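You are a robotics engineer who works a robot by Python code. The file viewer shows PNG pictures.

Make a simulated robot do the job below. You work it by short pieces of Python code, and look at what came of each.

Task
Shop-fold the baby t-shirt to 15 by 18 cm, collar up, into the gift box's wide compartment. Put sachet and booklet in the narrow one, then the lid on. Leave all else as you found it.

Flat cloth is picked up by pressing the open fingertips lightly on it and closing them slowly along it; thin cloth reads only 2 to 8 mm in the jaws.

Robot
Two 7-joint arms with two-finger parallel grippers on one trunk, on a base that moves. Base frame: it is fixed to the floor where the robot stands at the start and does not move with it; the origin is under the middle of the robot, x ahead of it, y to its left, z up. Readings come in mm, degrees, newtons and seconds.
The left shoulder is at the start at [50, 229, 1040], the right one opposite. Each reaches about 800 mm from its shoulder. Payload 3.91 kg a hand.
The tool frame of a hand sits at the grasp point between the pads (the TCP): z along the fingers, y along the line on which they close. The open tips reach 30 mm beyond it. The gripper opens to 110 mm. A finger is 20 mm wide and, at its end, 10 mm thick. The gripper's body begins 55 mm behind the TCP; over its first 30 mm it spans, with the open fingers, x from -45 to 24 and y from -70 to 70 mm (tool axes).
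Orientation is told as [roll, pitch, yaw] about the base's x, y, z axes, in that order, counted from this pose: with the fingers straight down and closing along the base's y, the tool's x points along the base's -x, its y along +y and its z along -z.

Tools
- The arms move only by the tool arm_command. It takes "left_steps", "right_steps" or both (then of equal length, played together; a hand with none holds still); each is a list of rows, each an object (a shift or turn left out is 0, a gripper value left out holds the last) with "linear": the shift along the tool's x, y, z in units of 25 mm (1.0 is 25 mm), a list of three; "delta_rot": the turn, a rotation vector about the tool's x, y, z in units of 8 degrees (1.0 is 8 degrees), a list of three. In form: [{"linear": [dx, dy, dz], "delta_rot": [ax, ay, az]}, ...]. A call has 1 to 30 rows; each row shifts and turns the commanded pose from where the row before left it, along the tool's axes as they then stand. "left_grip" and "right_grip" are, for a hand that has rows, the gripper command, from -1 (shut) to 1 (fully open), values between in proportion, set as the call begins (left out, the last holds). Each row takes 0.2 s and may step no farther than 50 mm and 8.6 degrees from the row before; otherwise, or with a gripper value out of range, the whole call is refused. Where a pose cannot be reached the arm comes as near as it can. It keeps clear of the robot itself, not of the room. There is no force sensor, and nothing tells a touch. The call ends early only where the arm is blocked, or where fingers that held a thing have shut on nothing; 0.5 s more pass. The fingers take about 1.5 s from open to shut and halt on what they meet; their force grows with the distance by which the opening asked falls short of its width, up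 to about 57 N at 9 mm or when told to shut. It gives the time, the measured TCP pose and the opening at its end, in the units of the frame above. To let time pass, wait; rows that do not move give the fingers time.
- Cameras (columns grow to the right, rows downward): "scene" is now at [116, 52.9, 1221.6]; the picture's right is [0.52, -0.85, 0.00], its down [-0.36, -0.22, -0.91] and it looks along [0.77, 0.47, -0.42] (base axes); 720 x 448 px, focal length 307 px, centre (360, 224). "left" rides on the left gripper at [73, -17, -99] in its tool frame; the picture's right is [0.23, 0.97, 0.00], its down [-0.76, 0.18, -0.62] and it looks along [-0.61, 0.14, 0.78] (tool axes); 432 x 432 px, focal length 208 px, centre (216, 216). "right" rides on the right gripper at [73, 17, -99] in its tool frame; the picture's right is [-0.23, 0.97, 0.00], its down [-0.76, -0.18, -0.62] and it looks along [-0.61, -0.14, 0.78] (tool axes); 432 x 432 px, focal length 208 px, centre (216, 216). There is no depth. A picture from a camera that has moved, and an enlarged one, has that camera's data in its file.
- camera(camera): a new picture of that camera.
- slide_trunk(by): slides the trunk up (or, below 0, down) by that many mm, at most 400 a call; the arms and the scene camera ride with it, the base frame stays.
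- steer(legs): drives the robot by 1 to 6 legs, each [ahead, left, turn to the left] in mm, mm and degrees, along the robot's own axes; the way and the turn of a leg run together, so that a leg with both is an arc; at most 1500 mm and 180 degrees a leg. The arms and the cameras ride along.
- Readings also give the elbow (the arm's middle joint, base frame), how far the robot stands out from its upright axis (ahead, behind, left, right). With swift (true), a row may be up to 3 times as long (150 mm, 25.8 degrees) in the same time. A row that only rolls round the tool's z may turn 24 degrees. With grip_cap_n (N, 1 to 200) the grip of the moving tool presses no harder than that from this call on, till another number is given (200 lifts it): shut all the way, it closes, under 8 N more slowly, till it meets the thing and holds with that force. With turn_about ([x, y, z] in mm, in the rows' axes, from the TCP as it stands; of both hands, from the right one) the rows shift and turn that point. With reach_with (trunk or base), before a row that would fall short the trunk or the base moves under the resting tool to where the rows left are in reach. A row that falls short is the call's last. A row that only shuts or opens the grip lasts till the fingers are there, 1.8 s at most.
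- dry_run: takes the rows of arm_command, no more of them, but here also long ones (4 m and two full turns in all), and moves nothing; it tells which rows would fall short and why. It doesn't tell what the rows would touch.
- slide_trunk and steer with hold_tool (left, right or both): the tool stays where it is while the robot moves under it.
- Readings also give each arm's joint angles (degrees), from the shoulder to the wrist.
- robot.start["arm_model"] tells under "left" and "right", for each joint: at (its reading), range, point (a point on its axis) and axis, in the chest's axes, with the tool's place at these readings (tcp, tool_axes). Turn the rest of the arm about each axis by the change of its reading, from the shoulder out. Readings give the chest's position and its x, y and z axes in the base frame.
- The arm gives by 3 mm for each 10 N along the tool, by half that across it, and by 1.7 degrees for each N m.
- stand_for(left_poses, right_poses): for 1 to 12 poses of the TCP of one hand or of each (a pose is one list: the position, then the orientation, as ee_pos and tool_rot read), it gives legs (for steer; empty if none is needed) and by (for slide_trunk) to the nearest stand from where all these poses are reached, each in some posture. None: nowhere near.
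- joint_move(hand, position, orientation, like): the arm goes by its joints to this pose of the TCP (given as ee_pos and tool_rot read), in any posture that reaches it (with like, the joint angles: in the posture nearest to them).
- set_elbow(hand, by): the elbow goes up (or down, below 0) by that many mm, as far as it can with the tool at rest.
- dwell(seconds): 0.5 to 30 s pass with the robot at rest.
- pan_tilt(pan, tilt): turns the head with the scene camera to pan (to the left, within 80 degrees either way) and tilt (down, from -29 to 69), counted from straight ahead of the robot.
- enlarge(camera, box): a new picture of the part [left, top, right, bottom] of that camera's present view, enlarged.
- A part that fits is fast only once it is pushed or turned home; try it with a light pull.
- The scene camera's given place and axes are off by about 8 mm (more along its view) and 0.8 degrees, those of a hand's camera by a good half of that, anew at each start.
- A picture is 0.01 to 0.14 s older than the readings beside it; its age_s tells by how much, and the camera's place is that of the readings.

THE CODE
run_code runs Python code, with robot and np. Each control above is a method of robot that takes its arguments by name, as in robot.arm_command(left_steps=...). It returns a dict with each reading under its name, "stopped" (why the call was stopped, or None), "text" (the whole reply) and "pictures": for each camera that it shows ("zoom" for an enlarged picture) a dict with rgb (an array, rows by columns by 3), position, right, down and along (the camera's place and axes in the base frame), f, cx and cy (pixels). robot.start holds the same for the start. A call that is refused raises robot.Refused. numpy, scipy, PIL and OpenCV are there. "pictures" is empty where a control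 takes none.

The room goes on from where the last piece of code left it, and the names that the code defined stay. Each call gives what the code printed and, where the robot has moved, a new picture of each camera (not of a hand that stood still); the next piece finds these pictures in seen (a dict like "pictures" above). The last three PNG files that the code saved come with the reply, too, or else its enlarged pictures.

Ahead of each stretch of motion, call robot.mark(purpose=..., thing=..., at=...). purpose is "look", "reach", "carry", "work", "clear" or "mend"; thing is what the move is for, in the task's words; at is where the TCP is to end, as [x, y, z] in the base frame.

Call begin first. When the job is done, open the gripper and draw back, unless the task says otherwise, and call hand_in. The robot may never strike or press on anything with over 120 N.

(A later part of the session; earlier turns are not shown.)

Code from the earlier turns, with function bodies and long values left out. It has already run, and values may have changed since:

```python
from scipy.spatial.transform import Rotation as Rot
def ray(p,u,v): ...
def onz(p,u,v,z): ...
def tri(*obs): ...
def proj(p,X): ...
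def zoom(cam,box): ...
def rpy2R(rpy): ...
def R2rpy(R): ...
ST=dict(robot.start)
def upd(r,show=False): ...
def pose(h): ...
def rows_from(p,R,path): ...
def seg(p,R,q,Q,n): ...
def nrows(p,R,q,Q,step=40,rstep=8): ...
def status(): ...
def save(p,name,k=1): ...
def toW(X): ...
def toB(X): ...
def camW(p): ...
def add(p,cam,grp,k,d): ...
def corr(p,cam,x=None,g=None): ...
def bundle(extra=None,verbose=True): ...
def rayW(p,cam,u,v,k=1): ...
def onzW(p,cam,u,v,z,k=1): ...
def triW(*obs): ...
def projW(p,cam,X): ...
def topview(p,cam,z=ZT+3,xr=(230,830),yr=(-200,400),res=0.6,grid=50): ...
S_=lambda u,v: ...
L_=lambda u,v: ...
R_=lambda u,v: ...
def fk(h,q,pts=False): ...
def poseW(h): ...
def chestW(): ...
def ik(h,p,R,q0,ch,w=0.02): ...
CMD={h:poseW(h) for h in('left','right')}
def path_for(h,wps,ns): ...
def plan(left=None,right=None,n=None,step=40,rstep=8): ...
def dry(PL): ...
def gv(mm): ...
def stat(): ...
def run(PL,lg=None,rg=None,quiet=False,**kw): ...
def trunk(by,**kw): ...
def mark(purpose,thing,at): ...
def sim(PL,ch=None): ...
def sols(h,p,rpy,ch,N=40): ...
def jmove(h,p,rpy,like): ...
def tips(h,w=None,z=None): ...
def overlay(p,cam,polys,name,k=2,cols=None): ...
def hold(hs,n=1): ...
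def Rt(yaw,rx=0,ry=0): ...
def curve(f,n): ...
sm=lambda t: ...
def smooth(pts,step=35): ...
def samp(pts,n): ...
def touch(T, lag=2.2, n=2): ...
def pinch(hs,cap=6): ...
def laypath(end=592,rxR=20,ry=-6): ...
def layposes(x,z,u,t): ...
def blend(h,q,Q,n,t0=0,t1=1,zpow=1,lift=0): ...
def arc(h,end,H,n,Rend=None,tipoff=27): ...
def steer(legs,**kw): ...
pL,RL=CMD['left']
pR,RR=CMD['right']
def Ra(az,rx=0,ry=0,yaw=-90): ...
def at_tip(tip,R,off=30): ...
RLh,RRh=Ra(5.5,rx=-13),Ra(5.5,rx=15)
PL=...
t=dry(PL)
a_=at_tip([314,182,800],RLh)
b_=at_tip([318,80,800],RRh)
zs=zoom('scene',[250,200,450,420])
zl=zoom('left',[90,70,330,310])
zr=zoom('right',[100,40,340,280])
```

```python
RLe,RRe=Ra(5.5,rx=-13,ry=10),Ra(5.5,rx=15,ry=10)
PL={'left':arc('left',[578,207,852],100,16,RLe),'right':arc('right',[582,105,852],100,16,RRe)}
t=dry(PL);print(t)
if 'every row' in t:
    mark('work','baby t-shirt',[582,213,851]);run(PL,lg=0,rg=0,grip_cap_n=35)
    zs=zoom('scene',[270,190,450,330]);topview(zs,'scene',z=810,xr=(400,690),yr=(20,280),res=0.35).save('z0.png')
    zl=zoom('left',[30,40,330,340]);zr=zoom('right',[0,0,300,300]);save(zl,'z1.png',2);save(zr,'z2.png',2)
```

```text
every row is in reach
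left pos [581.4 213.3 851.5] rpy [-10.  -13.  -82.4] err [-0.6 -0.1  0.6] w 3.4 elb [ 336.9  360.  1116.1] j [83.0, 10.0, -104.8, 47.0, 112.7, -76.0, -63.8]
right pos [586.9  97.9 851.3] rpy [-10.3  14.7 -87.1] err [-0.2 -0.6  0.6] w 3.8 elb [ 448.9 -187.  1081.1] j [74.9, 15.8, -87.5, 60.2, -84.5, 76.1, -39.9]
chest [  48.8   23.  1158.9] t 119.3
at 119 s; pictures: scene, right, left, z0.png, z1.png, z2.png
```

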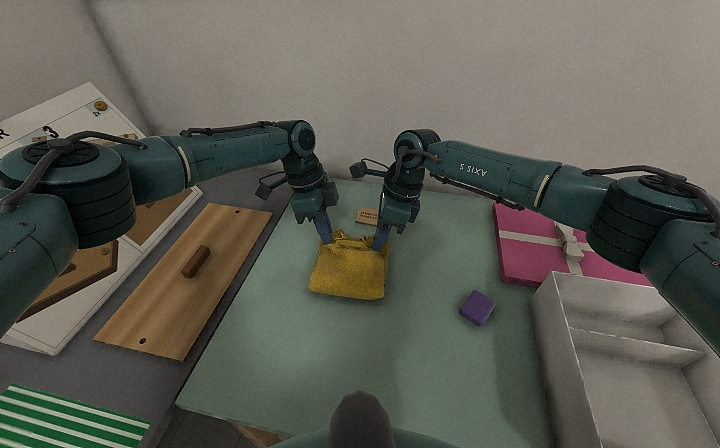

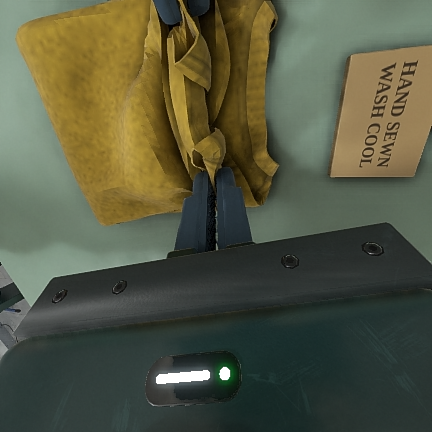

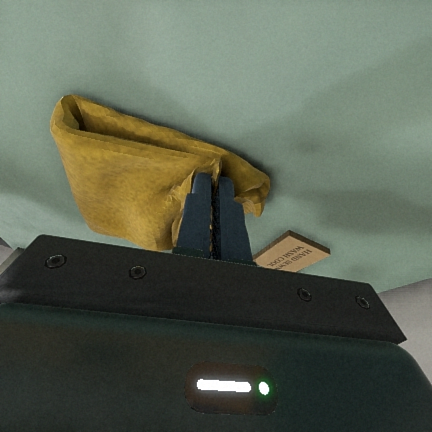

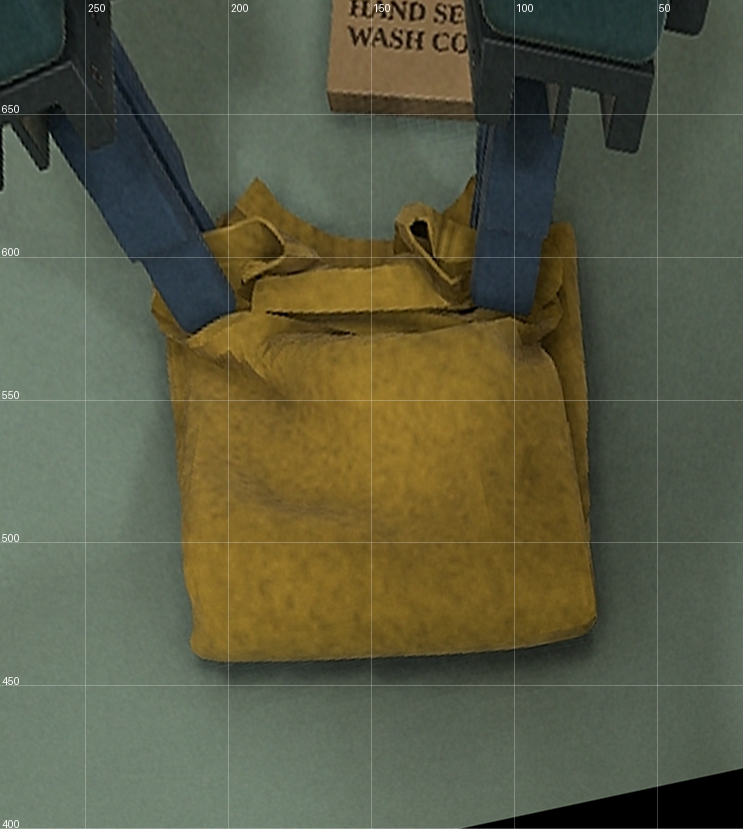

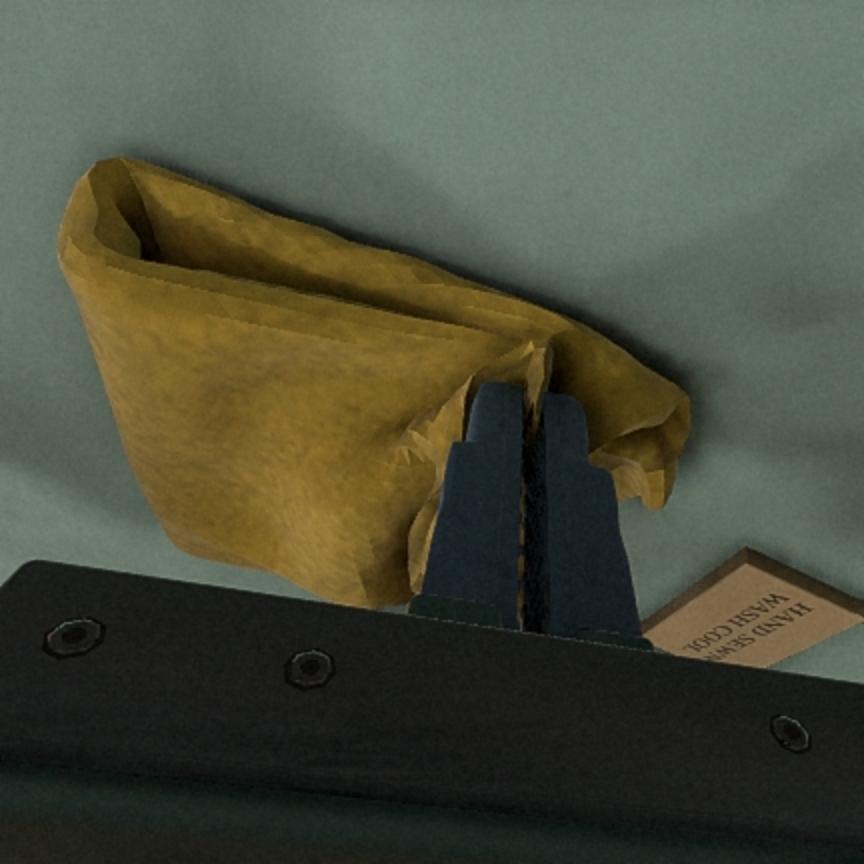

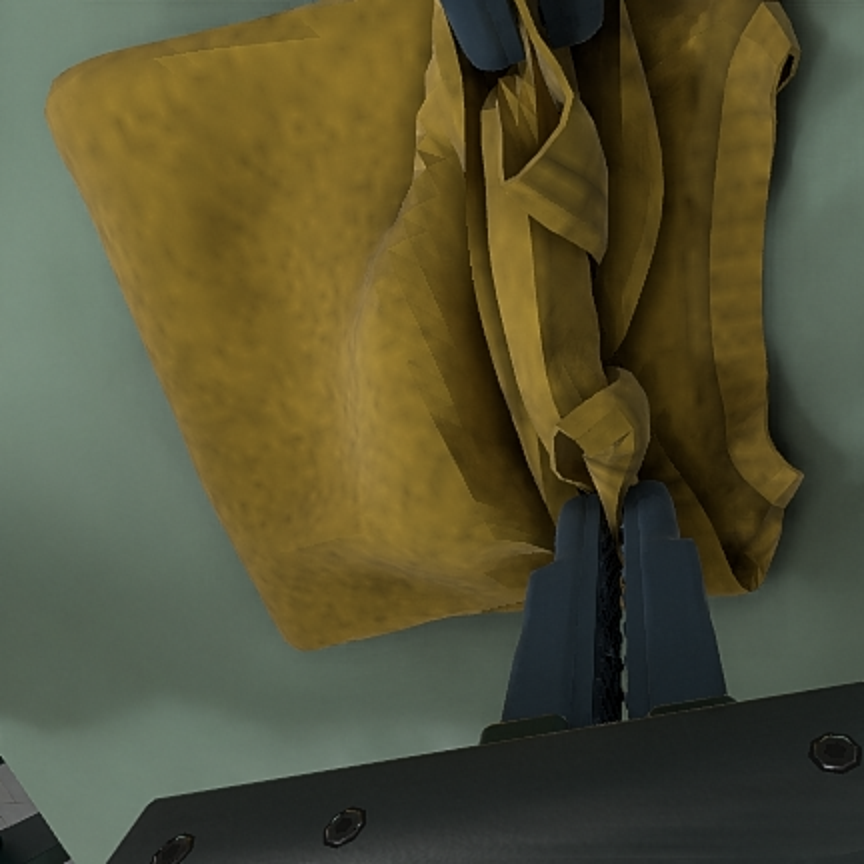

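```python
print(triW((zs,'scene',*projW(zs,'scene',[459,207,810])),(zl,'left',95,165,2)))
pL,RL=CMD['left'];pR,RR=CMD['right']
mark('work','baby t-shirt',pL+[-10,-1,-4])
run(plan(left=[(pL+[-10,-1,-4],RL)],right=[(pR+[-10,-1,-4],RR)],n=[2]),quiet=True)
mark('clear','baby t-shirt',[560,270,930])
run(hold(['left','right'],1),lg=22,rg=22,quiet=True)
pL,RL=CMD['left'];pR,RR=CMD['right']
PL=plan(left=[(pL+[6,0,8],RL),(pL+[26,3,24],Ra(5.5,rx=-13,ry=3)),([570,262,925],Ra(5.5,rx=-10,ry=-3))],
        right=[(pR+[6,0,8],RR),(pR+[26,3,24],Ra(5.5,rx=15,ry=3)),([540,80,925],Ra(5.5,rx=8,ry=0))],n=[1,2,2])
t=dry(PL);print(t)
if 'every row' in t:
    run(PL)
    zs=zoom('scene',[270,190,450,330]);topview(zs,'scene',z=808,xr=(400,690),yr=(20,280),res=0.35).save('z0.png');save(zs,'z1.png',2)
    zl=zoom('left',[30,40,300,310]);save(zl,'z2.png',2)
```

```text
(array([459.1, 210.8, 806.2]), [3.3, 3.3])
every row is in reach
left pos [569.6 262.1 925.3] rpy [  3.  -10.2 -85.1] err [-0.4  0.1  0.3] w 22.3 elb [ 300.1  435.9 1178.9] j [94.7, 25.9, -107.6, 73.1, 105.4, -68.0, -54.1]
right pos [539.9  80.4 925.7] rpy [ -0.2   8.1 -84.7] err [-0.1  0.4  0.7] w 21.8 elb [ 454.2 -232.7 1131.8] j [84.1, 24.6, -90.5, 88.3, -92.5, 79.3, -18.9]
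chest [  48.9   22.9 1161.5] t 122.9
at 123 s; pictures: scene, right, left, z0.png, z1.png, z2.png
```

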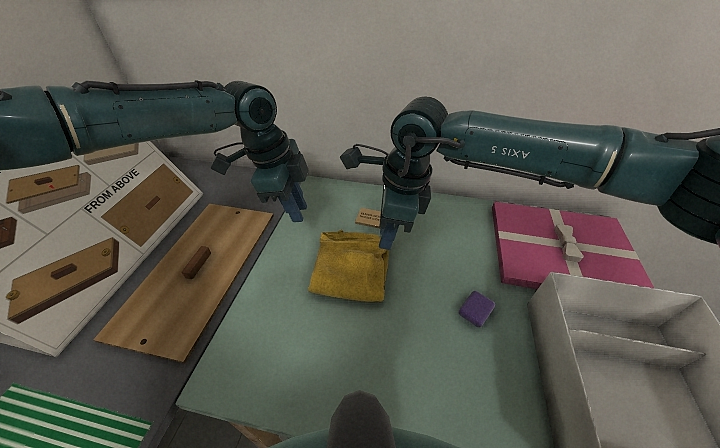

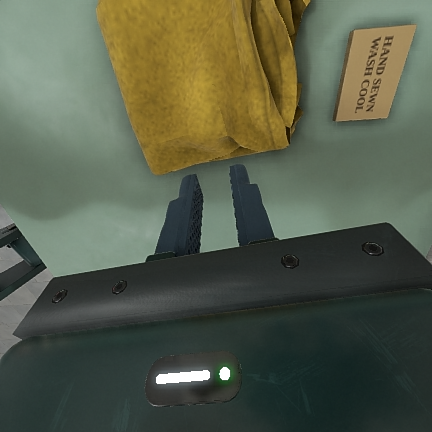

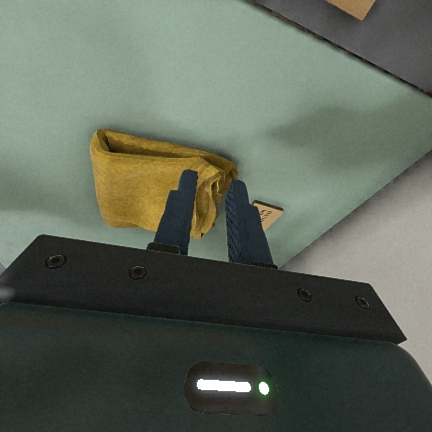

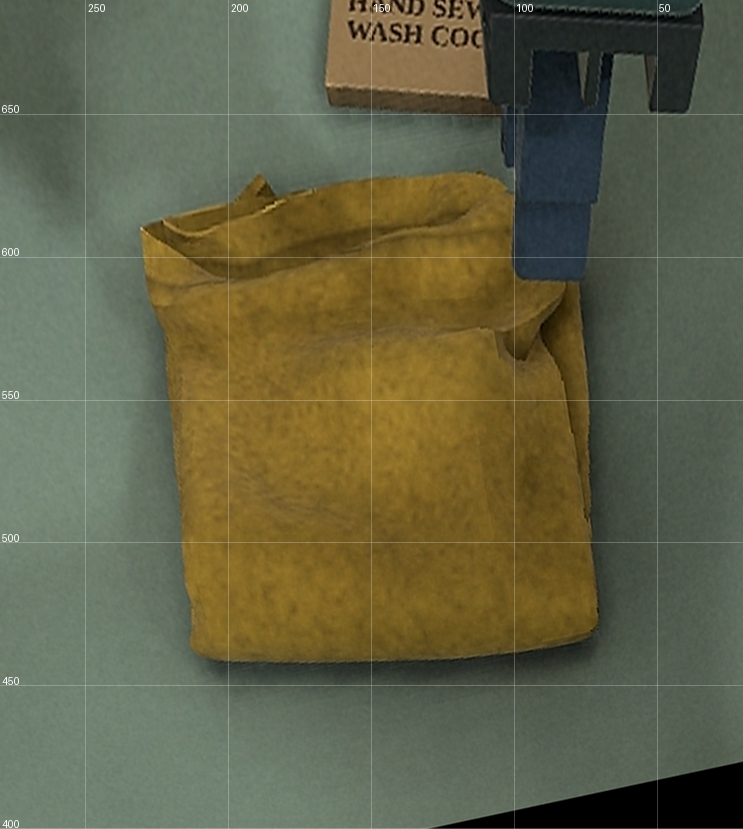

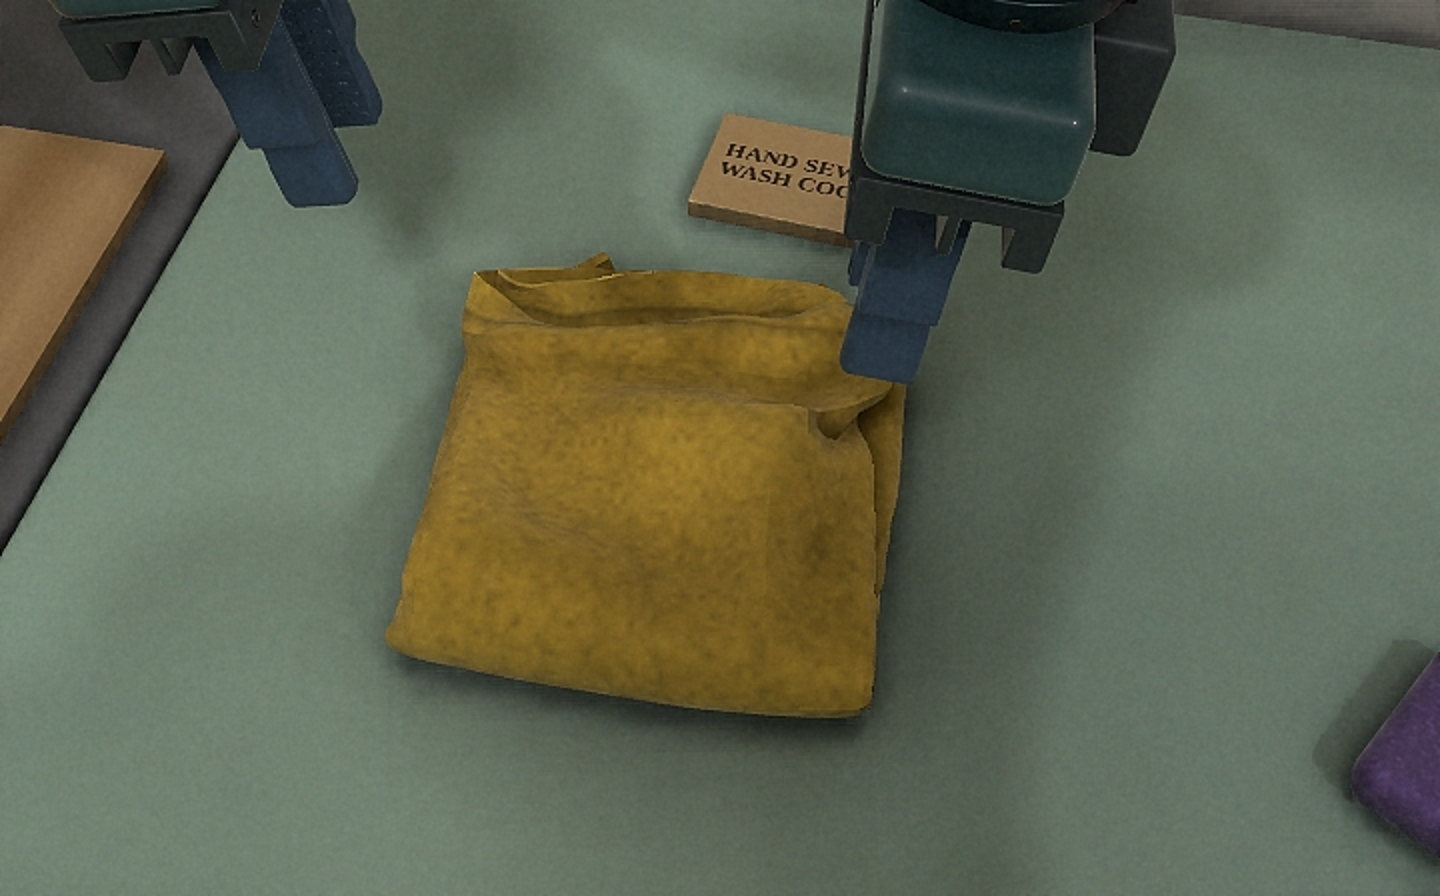

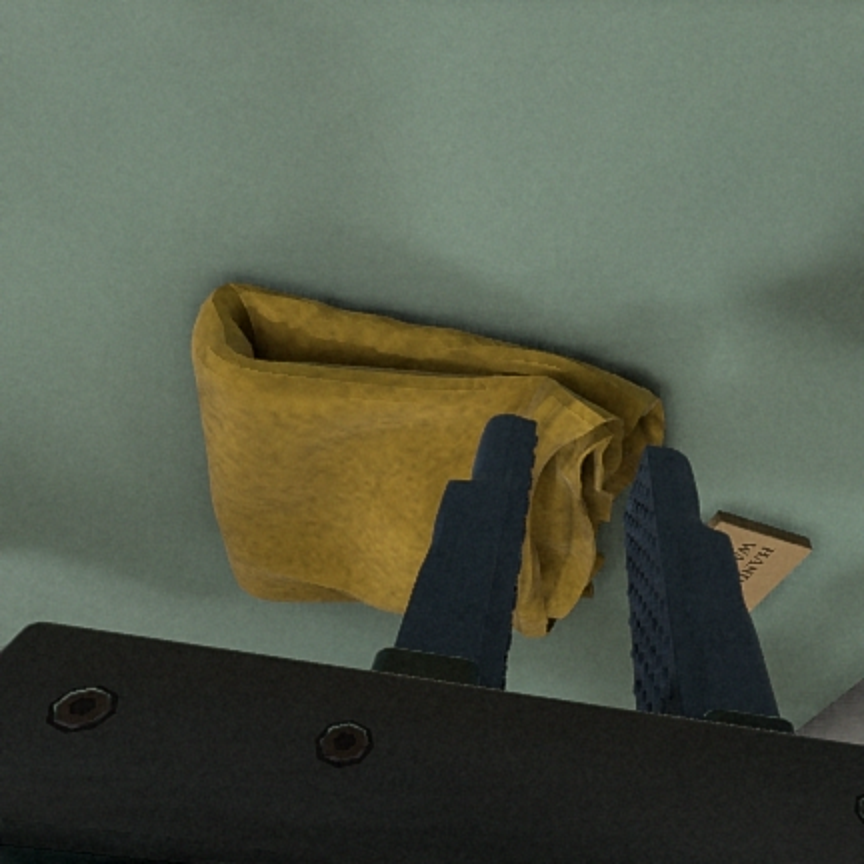

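```python
RP=Ra(4,ry=-10)
PL={'right':blend('right',at_tip([476,143,845],RP),RP,3,zpow=2)}
t=dry(PL);print(t)
if 'every row' in t:
    mark('reach','baby t-shirt',at_tip([476,143,806],RP));run(PL,rg=50)
    zr=zoom('right',[60,0,360,300])
    overlay(zr,'right',tips('right')+tips('right',z=803),'z1.png',cols=['red']*2+['cyan']*2)
# test the later poses
for tipp in ([430,0,1060],[365,-150,960],[361,-230,900],[361,-290,830],[361,-359,818]):
    R_=Ra(-90);r=robot.dry_run(right_steps=rows_from(*CMD['right'],[(at_tip([476,143,1050],RP),RP),(at_tip(tipp,R_),R_)]));print(tipp,r['text'])
```

```text
every row is in reach
left pos [569.7 261.8 925.4] rpy [  3.  -10.1 -85.1] err [-0.3 -0.2  0.4] w 22.3 elb [ 300.1  435.9 1178.9] j [94.7, 25.8, -107.6, 73.1, 105.4, -68.0, -54.1]
right pos [470.5 142.7 875.9] rpy [  9.9   0.1 -86.1] err [-0.3  0.1  1.4] w 49.9 elb [ 453.9 -155.  1118.1] j [82.6, 9.9, -99.3, 92.9, -108.0, 80.5, 4.9]
chest [  48.9   22.8 1161.5] t 124.1
[430, 0, 1060] every row is in reach
[365, -150, 960] right hand would fall short: row 2 (row 2: joint 4 at its end (1 is at the shoulder); short by 11.0 mm and 3.0 degrees; the last pose is in reach with the trunk moved by -50.0 mm; with reach_with the robot looks for a place from which the rows are in reach)
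[361, -230, 900] right hand would fall short: row 2 (row 2: joint 4 at its end (1 is at the shoulder); short by 57.0 mm and 13.0 degrees; the last pose is in reach with the trunk moved by 50.0 mm; with reach_with the robot looks for a place from which the rows are in reach)
[361, -290, 830] every row is in reach
[361, -359, 818] every row is in reach
at 124 s; pictures: scene, right, z1.png
```

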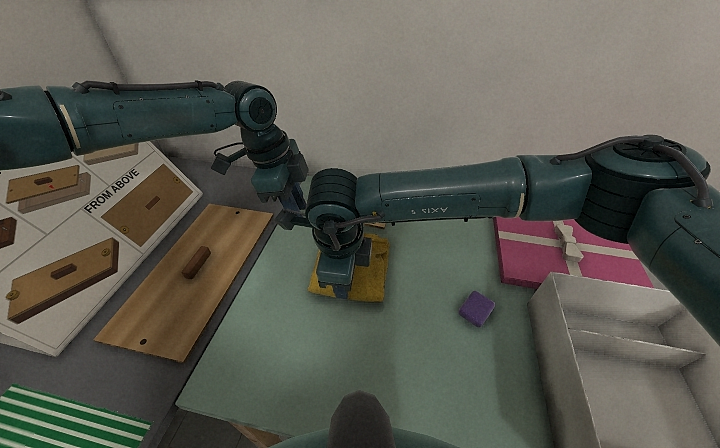

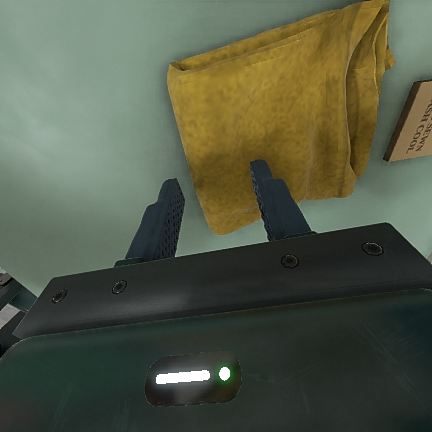

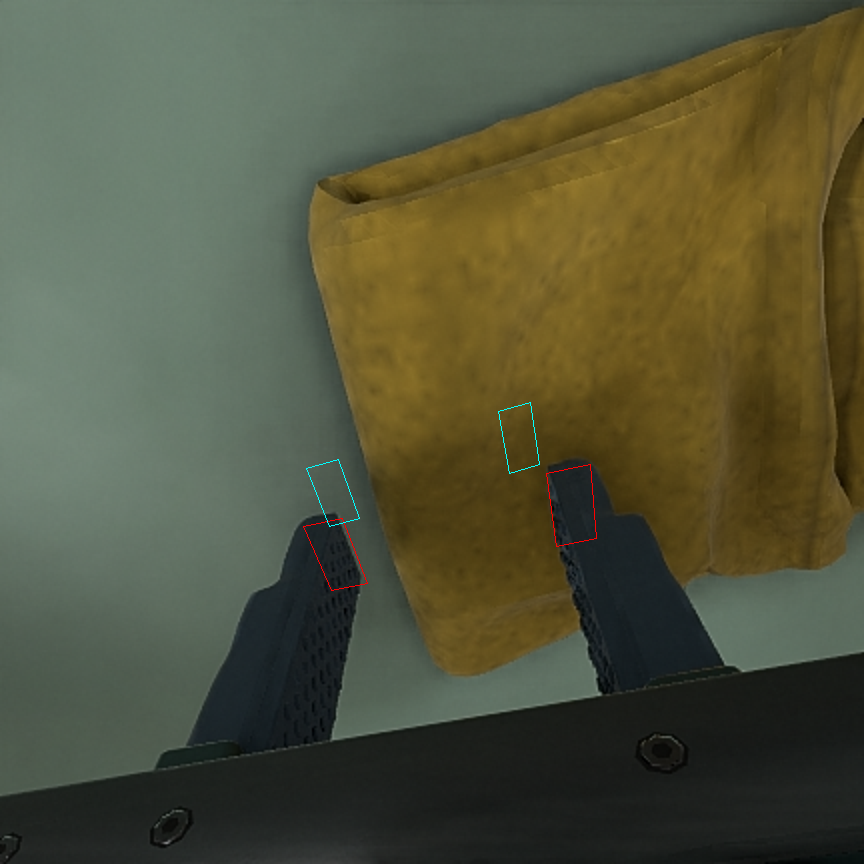

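```python
b_=at_tip([477,143,806],RP)
touch({'right':(b_[:2],836,RP)},lag=2.2,n=3)
pinch(['right'])
zr=zoom('right',[60,0,360,300]);save(zr,'z0.png',2)
zl=zoom('left',[30,40,300,310]);save(zl,'z1.png',2)
```

```text
lag {'right': np.float64(0.8)} {'right': np.float64(836.8)}
lag {'right': np.float64(0.9)} {'right': np.float64(834.4)}
lag {'right': np.float64(3.3)} {'right': np.float64(834.3)}
left pos [569.4 262.  925.5] rpy [  3.  -10.2 -85.1] err [-0.6 -0.   0.5] w 22.3 elb [ 300.1  435.9 1178.9] j [94.7, 25.8, -107.6, 73.1, 105.4, -68.0, -54.1]
right pos [471.7 143.6 834.3] rpy [ 10.5   0.4 -86. ] err [-0.1  1.   3.3] w 12.2 elb [ 449.9 -150.7 1096. ] j [78.6, 9.1, -102.2, 89.9, -112.3, 76.5, 4.9]
chest [  48.5   22.8 1161.6] t 129.2
at 129 s; pictures: scene, right, z0.png, z1.png
```

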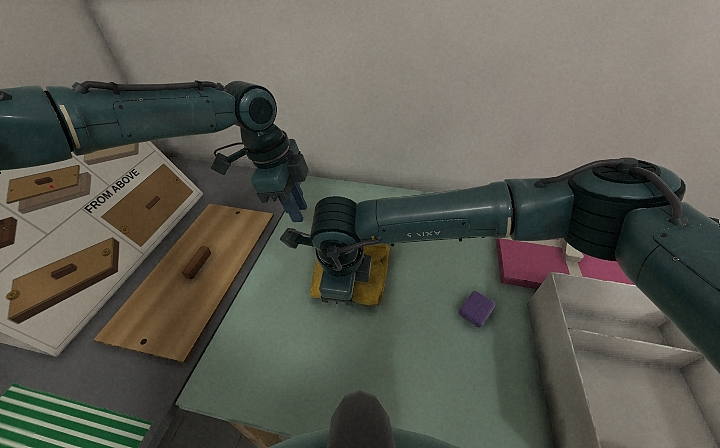

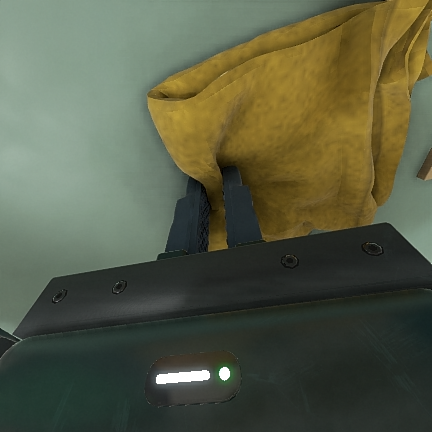

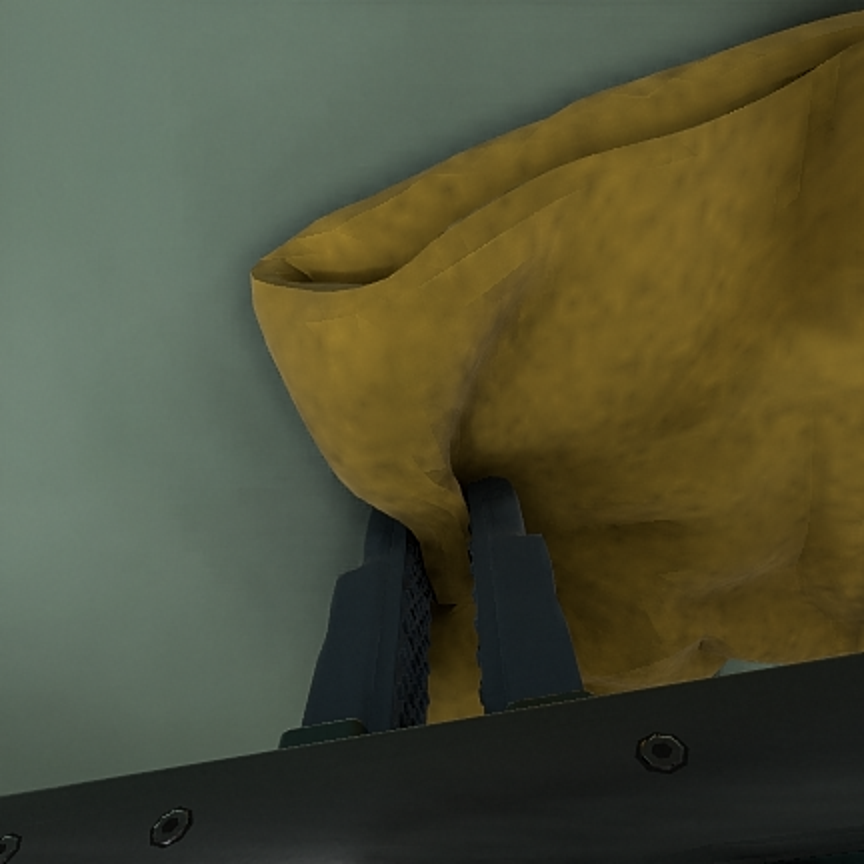

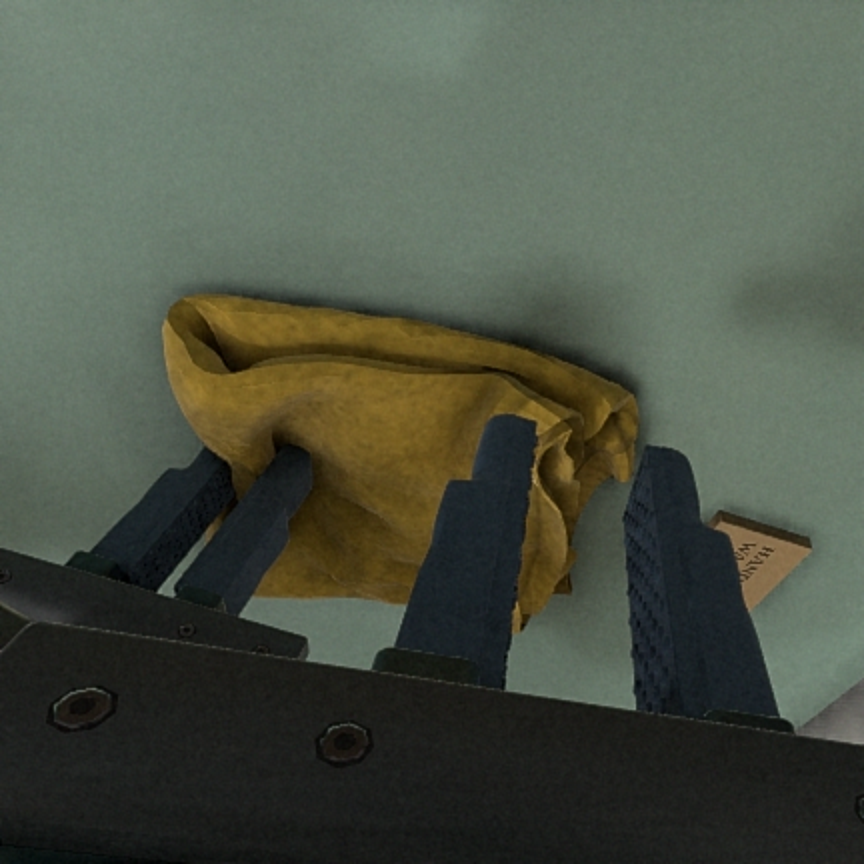

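```python
run(hold(['right'],1),rg=0,grip_cap_n=45)
mark('carry','baby t-shirt',[480,140,1050])
pr=plan(right=[([476,143,865],RP),([490,143,950],Ra(2,ry=-5)),([485,140,1050],Ra(-8))],n=[3,4,4])['right']
PL={'right':pr,'left':blend('left',[545,385,950],Ra(4,yaw=-10),11,t1=.6)}
t=dry(PL);print(t)
if 'every row' in t:
    run(PL)
    zs=zoom('scene',[250,130,450,330]);save(zs,'z0.png',2)
    zr=zoom('right',[80,20,340,280]);save(zr,'z1.png',2)
```

```text
left pos [569.3 262.  925.5] rpy [  3.  -10.2 -85.1] err [-0.7  0.   0.5] w 22.3 elb [ 300.1  435.9 1178.9] j [94.7, 25.8, -107.6, 73.1, 105.4, -68.0, -54.1]
right pos [472.2 143.5 835.6] rpy [ 10.4   0.4 -86. ] err [0.4 0.9 4.6] w 5.5 elb [ 450.  -150.7 1097. ] j [78.7, 9.1, -102.1, 89.8, -112.1, 76.6, 4.6]
chest [  48.5   22.8 1161.5] t 130.5
every row is in reach
left pos [544.9 384.8 950.9] rpy [ 0.2 -0.1 -5.8] err [-0.1 -0.2  0.9] w 22.3 elb [ 266.2  470.7 1214. ] j [103.5, 34.2, -117.5, 73.1, 106.7, -74.8, 15.3]
right pos [ 484.7  140.7 1051.2] rpy [ -0.1  -0.1 -98. ] err [-0.3  0.7  1.2] w 5.0 elb [ 454.6 -155.3 1201.9] j [97.4, 10.1, -84.8, 84.5, -83.2, 97.2, 6.0]
chest [  48.8   23.  1160.4] t 133.2
at 134 s; pictures: scene, right, left, z0.png, z1.png
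```

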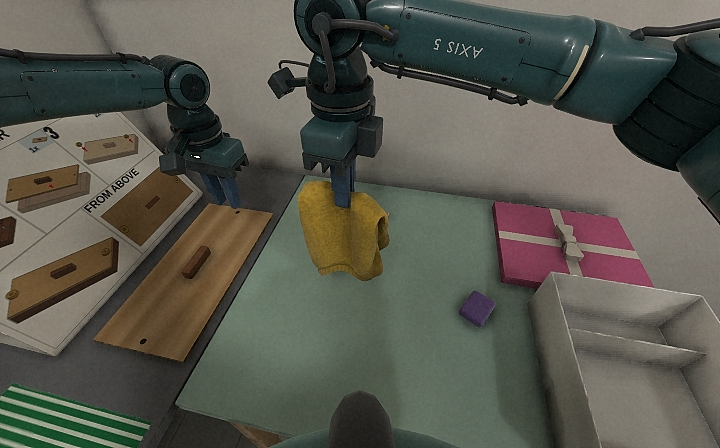

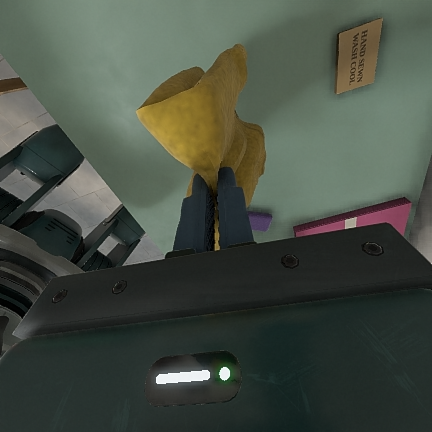

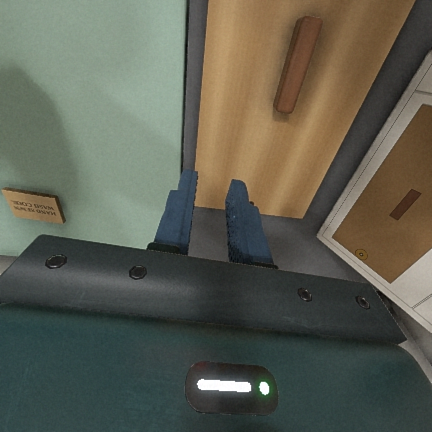

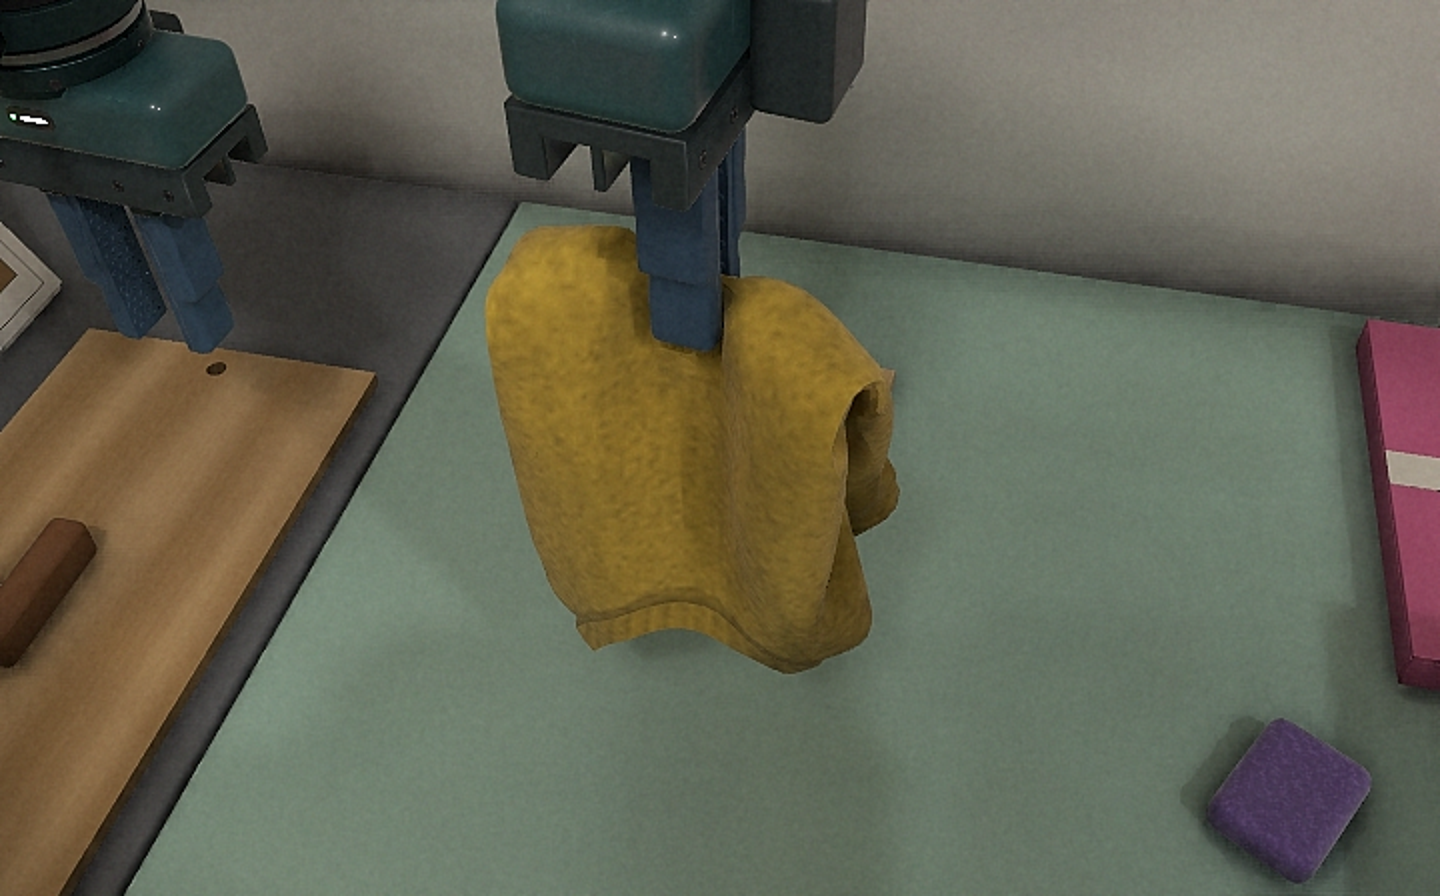

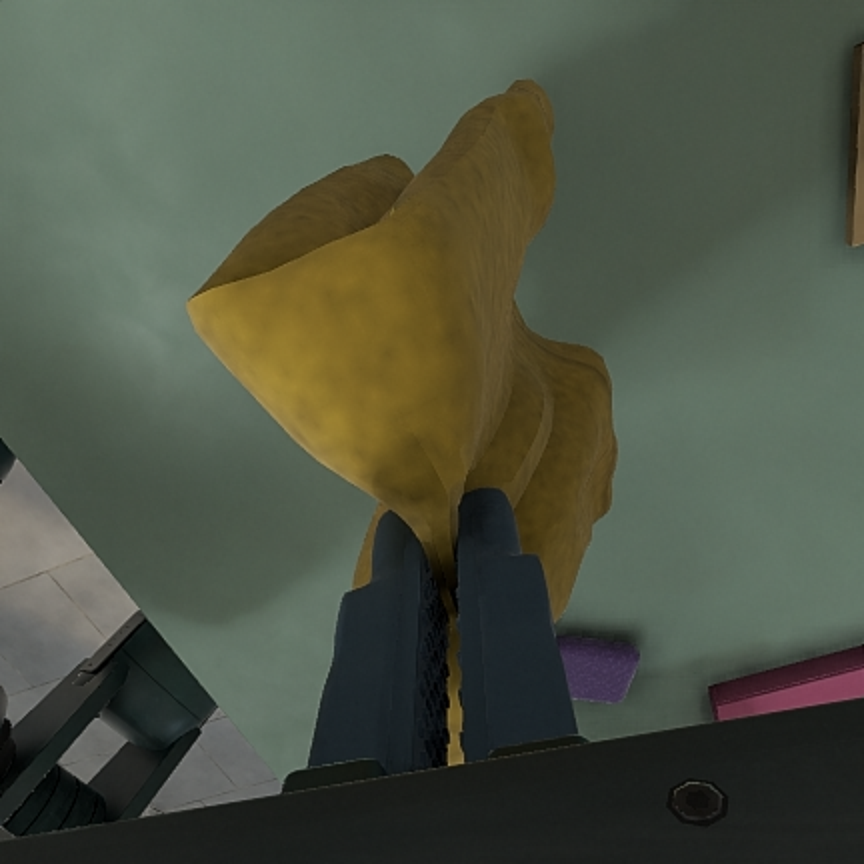

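```python
R_=Ra(-77.3)
PL={'right':blend('right',[347,135,1060],R_,10)}
t=dry(PL);print(t)
if 'every row' in t:
    mark('carry','baby t-shirt',[365,-105,1060]);run(PL,quiet=True)
    steer([[-16,-172,-12.7]]);stat();print(ST['robot x, y, heading'])
    zs=zoom('scene',[200,130,560,400]);save(zs,'z0.png',2)
```

```text
every row is in reach
left pos [615.1  99.3 950.8] rpy [  0.2  -0.1 -18.7] err [0. 0. 0.] w 22.3 elb [ 362.   245.  1214.1] j [103.5, 34.2, -117.4, 73.1, 106.7, -74.7, 15.1]
right pos [ 367.5 -100.4 1060.7] rpy [  0.    0.  179.9] err [0. 0. 0.] w 4.8 elb [ 403.6 -398.3 1232.1] j [103.1, 8.4, -84.9, 107.9, -75.5, 92.6, 100.7]
chest [  51.9 -144.5 1160.3] t 139.9
[358.4, 37.9, 17.7]
at 140 s; pictures: scene, right, left, z0.png
```

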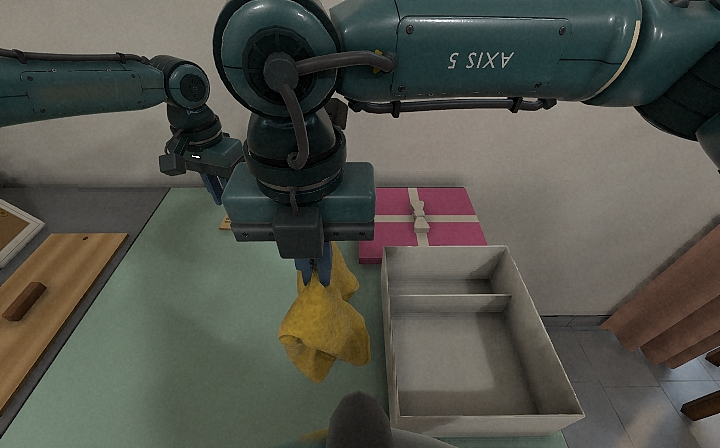

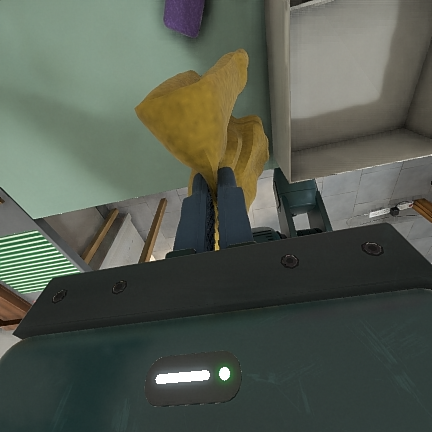

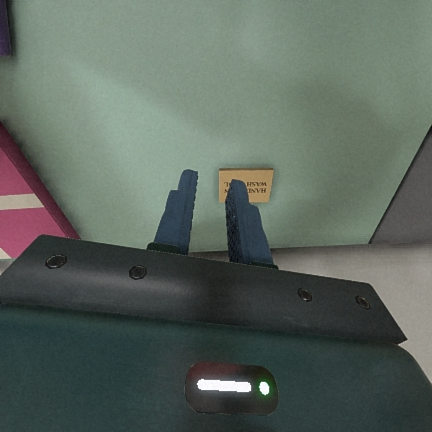

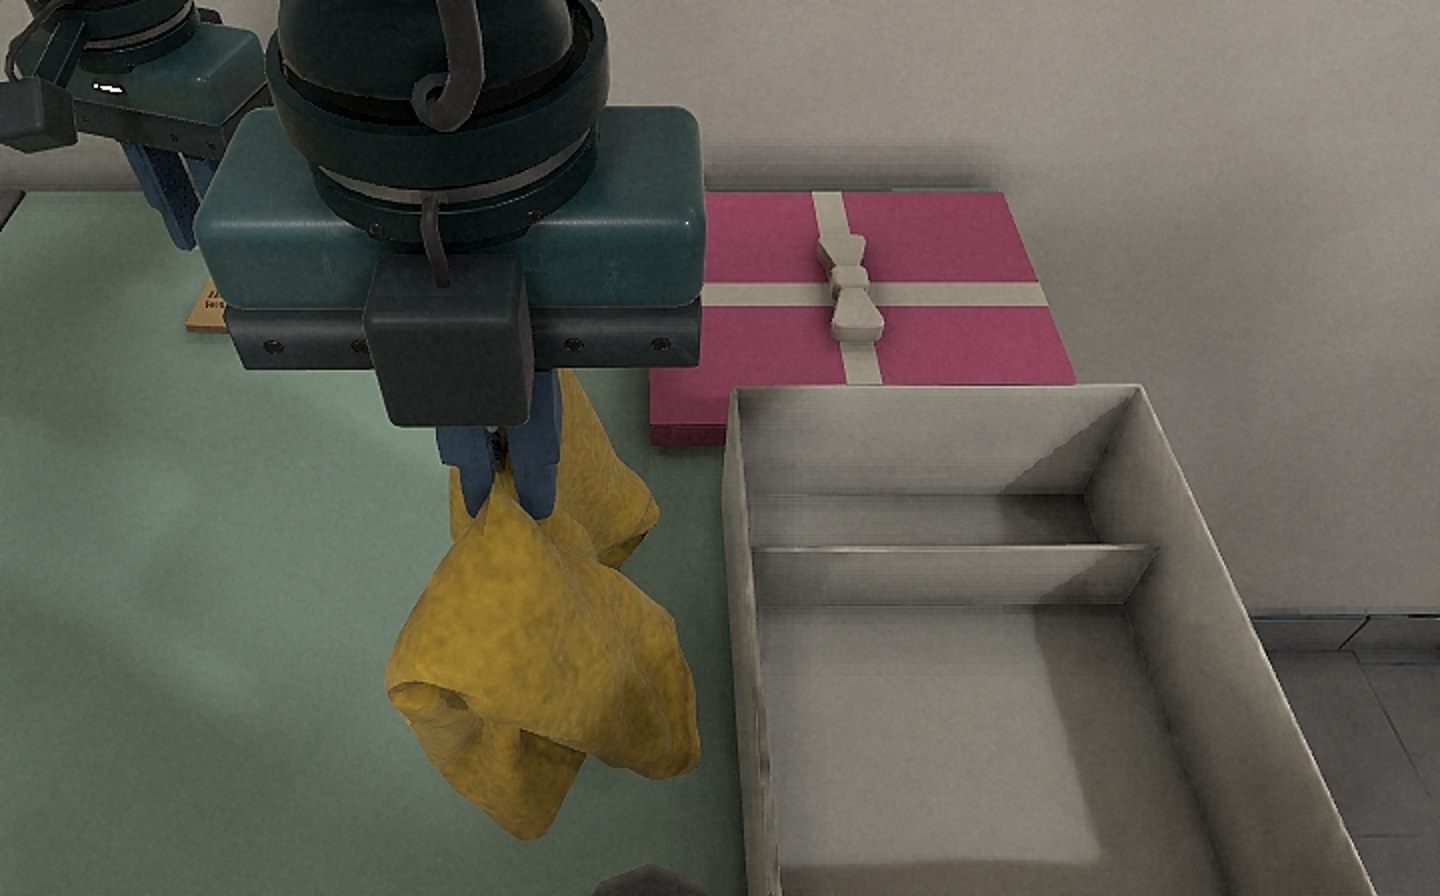

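```python
sc=seen['scene']
print([onzW(zs,'scene',u,v,897.4,2) for u,v in [(733,387),(1141,384)]],[onzW(sc,'scene',u,v,897.4) for u,v in [(395,419),(585,415)]],onzW(zs,'scene',1157,546,853.6,2))
print(onzW(seen['right'],'right',287,181,897.4))
R_=Ra(-90)
pts=samp([(367,-100,1031),(363,-170,1015),(361,-240,972),(361,-288,918),(361,-318,872)],9)
PL={'right':[(at_tip(q,R_),R_) for q in pts]}
t=dry(PL);print(t)
if 'every row' in t:
    mark('carry','baby t-shirt',[361,-358,850]);run(PL)
    zs=zoom('scene',[330,230,610,430]);save(zs,'z0.png',2)
    zr=zoom('right',[0,0,340,300]);save(zr,'z1.png',2)
```

```text
[array([ 524.8, -189.7,  897.4]), array([ 524.7, -403.9,  897.4])] [array([ 266.1, -185. ,  897.4]), array([ 267.5, -403.9,  897.4])] [ 454.5 -402.3  853.6]
[ 273.2 -184.7  897.4]
every row is in reach
left pos [615.   99.4 950.5] rpy [  0.2  -0.1 -18.7] err [-0.1  0.1 -0.3] w 22.3 elb [ 362.   245.  1214.1] j [103.4, 34.2, -117.5, 73.1, 106.7, -74.7, 15.1]
right pos [ 360.8 -318.   901.8] rpy [   0.     0.  -179.7] err [-0.2  0.  -0.2] w 4.8 elb [ 303.6 -609.9 1139.1] j [84.9, 53.2, -100.6, 134.4, -102.6, 81.7, 82.3]
chest [  51.9 -144.4 1160.8] t 145.7
at 146 s; pictures: scene, right, z0.png, z1.png
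```

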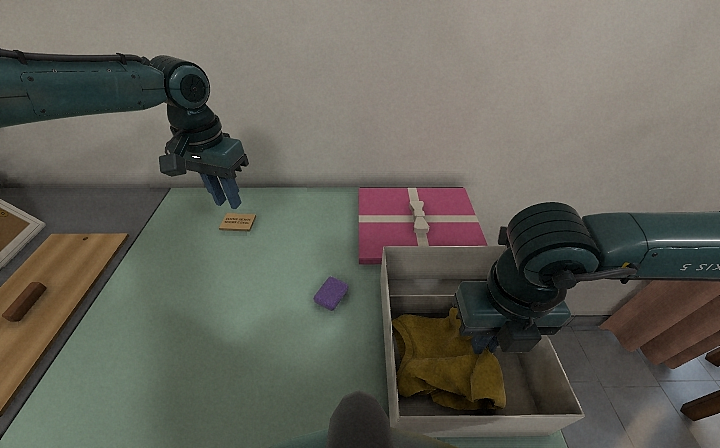

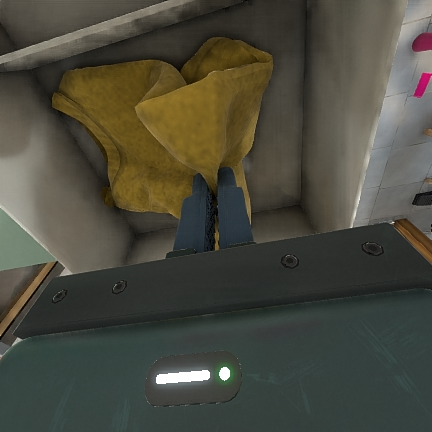

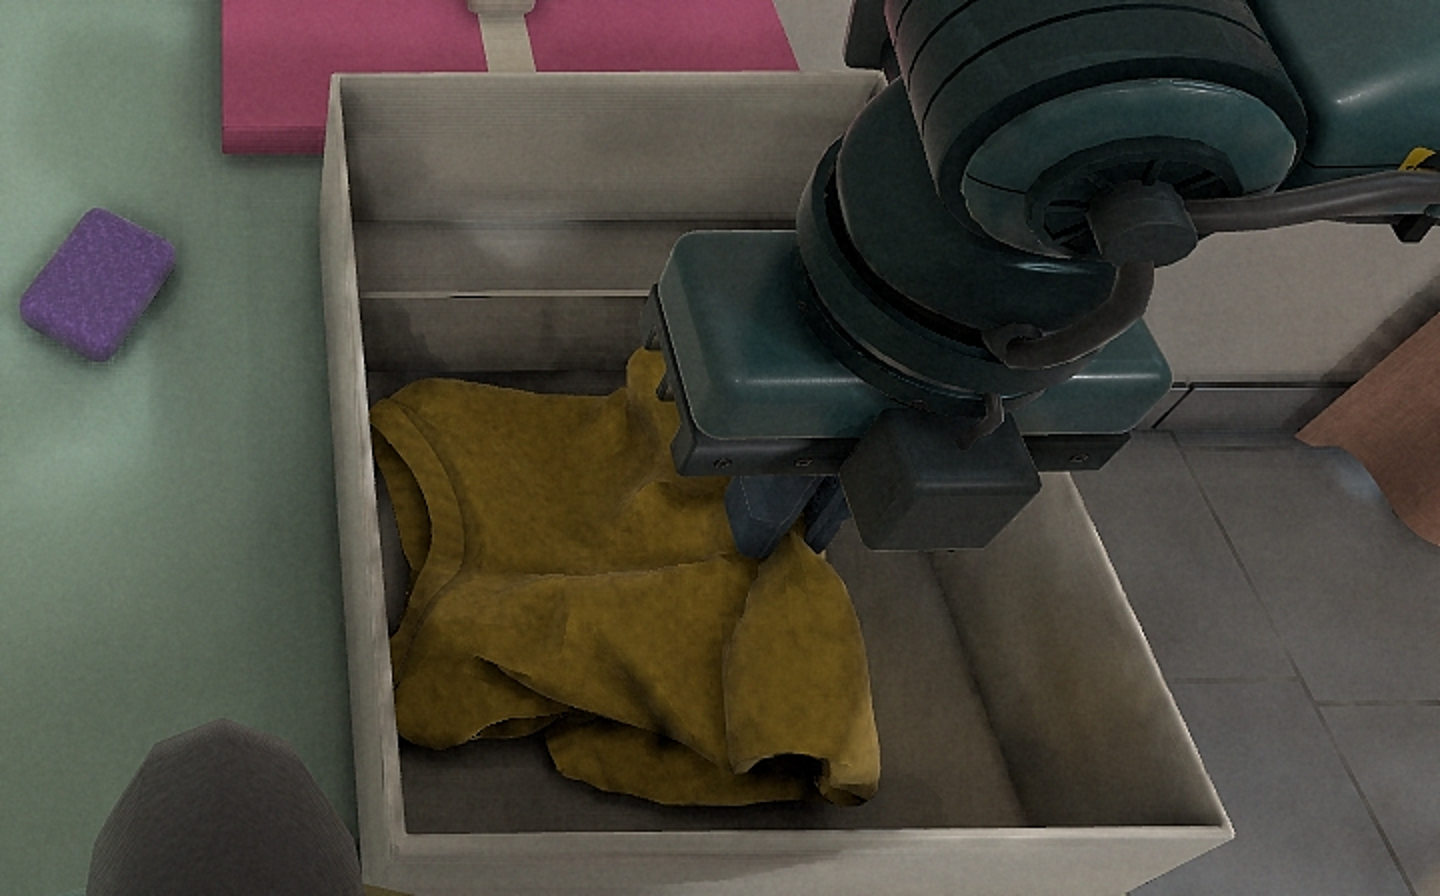

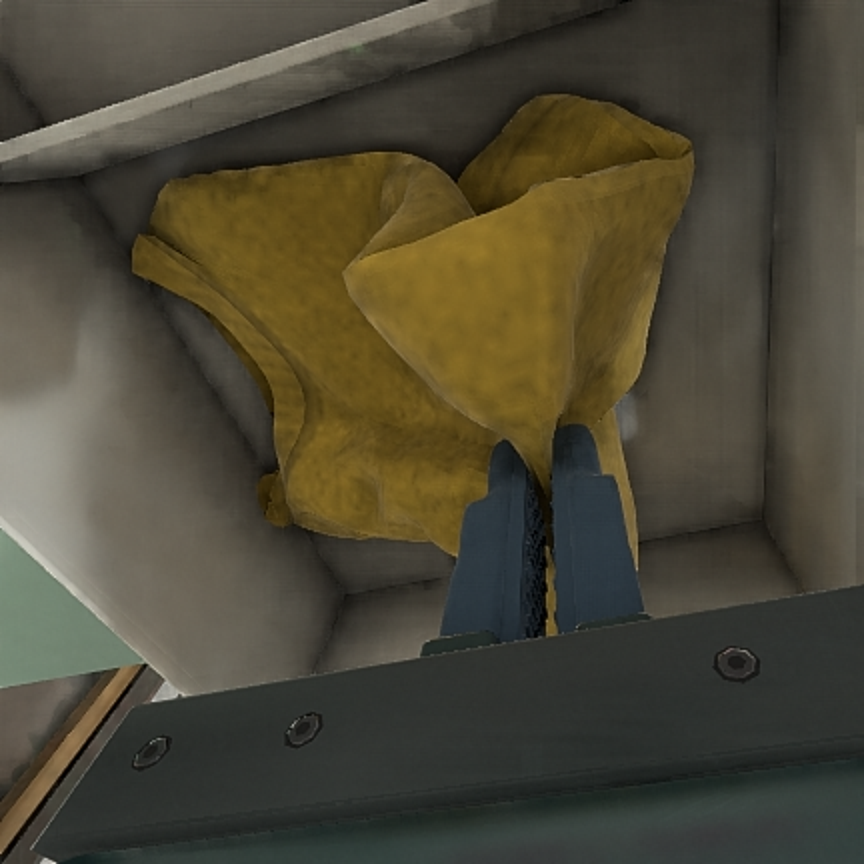

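```python
print('hem',[onzW(zs,'scene',u,v,804,2) for u,v in [(548,745),(557,772),(660,803),(800,800)]])
print('far hem',[onzW(zr,'right',u,v,805,2) for u,v in [(462,175),(545,96),(690,145)]])
print('collar far tip',triW((zs,'scene',372,412,2),(zr,'right',135,240,2)),'front scoop',triW((zs,'scene',463,540,2),(zr,'right',305,400,2)))
print('far corner',triW((zs,'scene',415,380,2),(zr,'right',170,180,2)))
print('box',[onzW(zs,'scene',u,v,897.4,2) for u,v in [(332,73),(1234,834),(398,838)]])
z1=zoom('scene',[390,340,520,421]);save(z1,'z0.png',2)
z2=zoom('right',[150,20,300,170]);save(z2,'z1.png',2)
```

```text
hem [array([ 315.5, -251.3,  804. ]), array([ 307.5, -252.8,  804. ]), array([ 298.3, -284.1,  804. ]), array([ 298.6, -329.2,  804. ])]
far hem [array([ 427.8, -307.3,  805. ]), array([ 440. , -336.1,  805. ]), array([ 419.6, -375.4,  805. ])]
collar far tip (array([ 433.3, -202.2,  807.8]), [2.2, 2.2]) front scoop (array([ 377.4, -230.6,  816.3]), [0.7, 0.7])
far corner (array([ 446. , -221.3,  806.1]), [0.6, 0.6])
box [array([ 526.1, -189. ,  897.4]), array([ 266.8, -403.3,  897.4]), array([ 268.5, -188.6,  897.4])]
at 146 s; pictures: z0.png, z1.png
```

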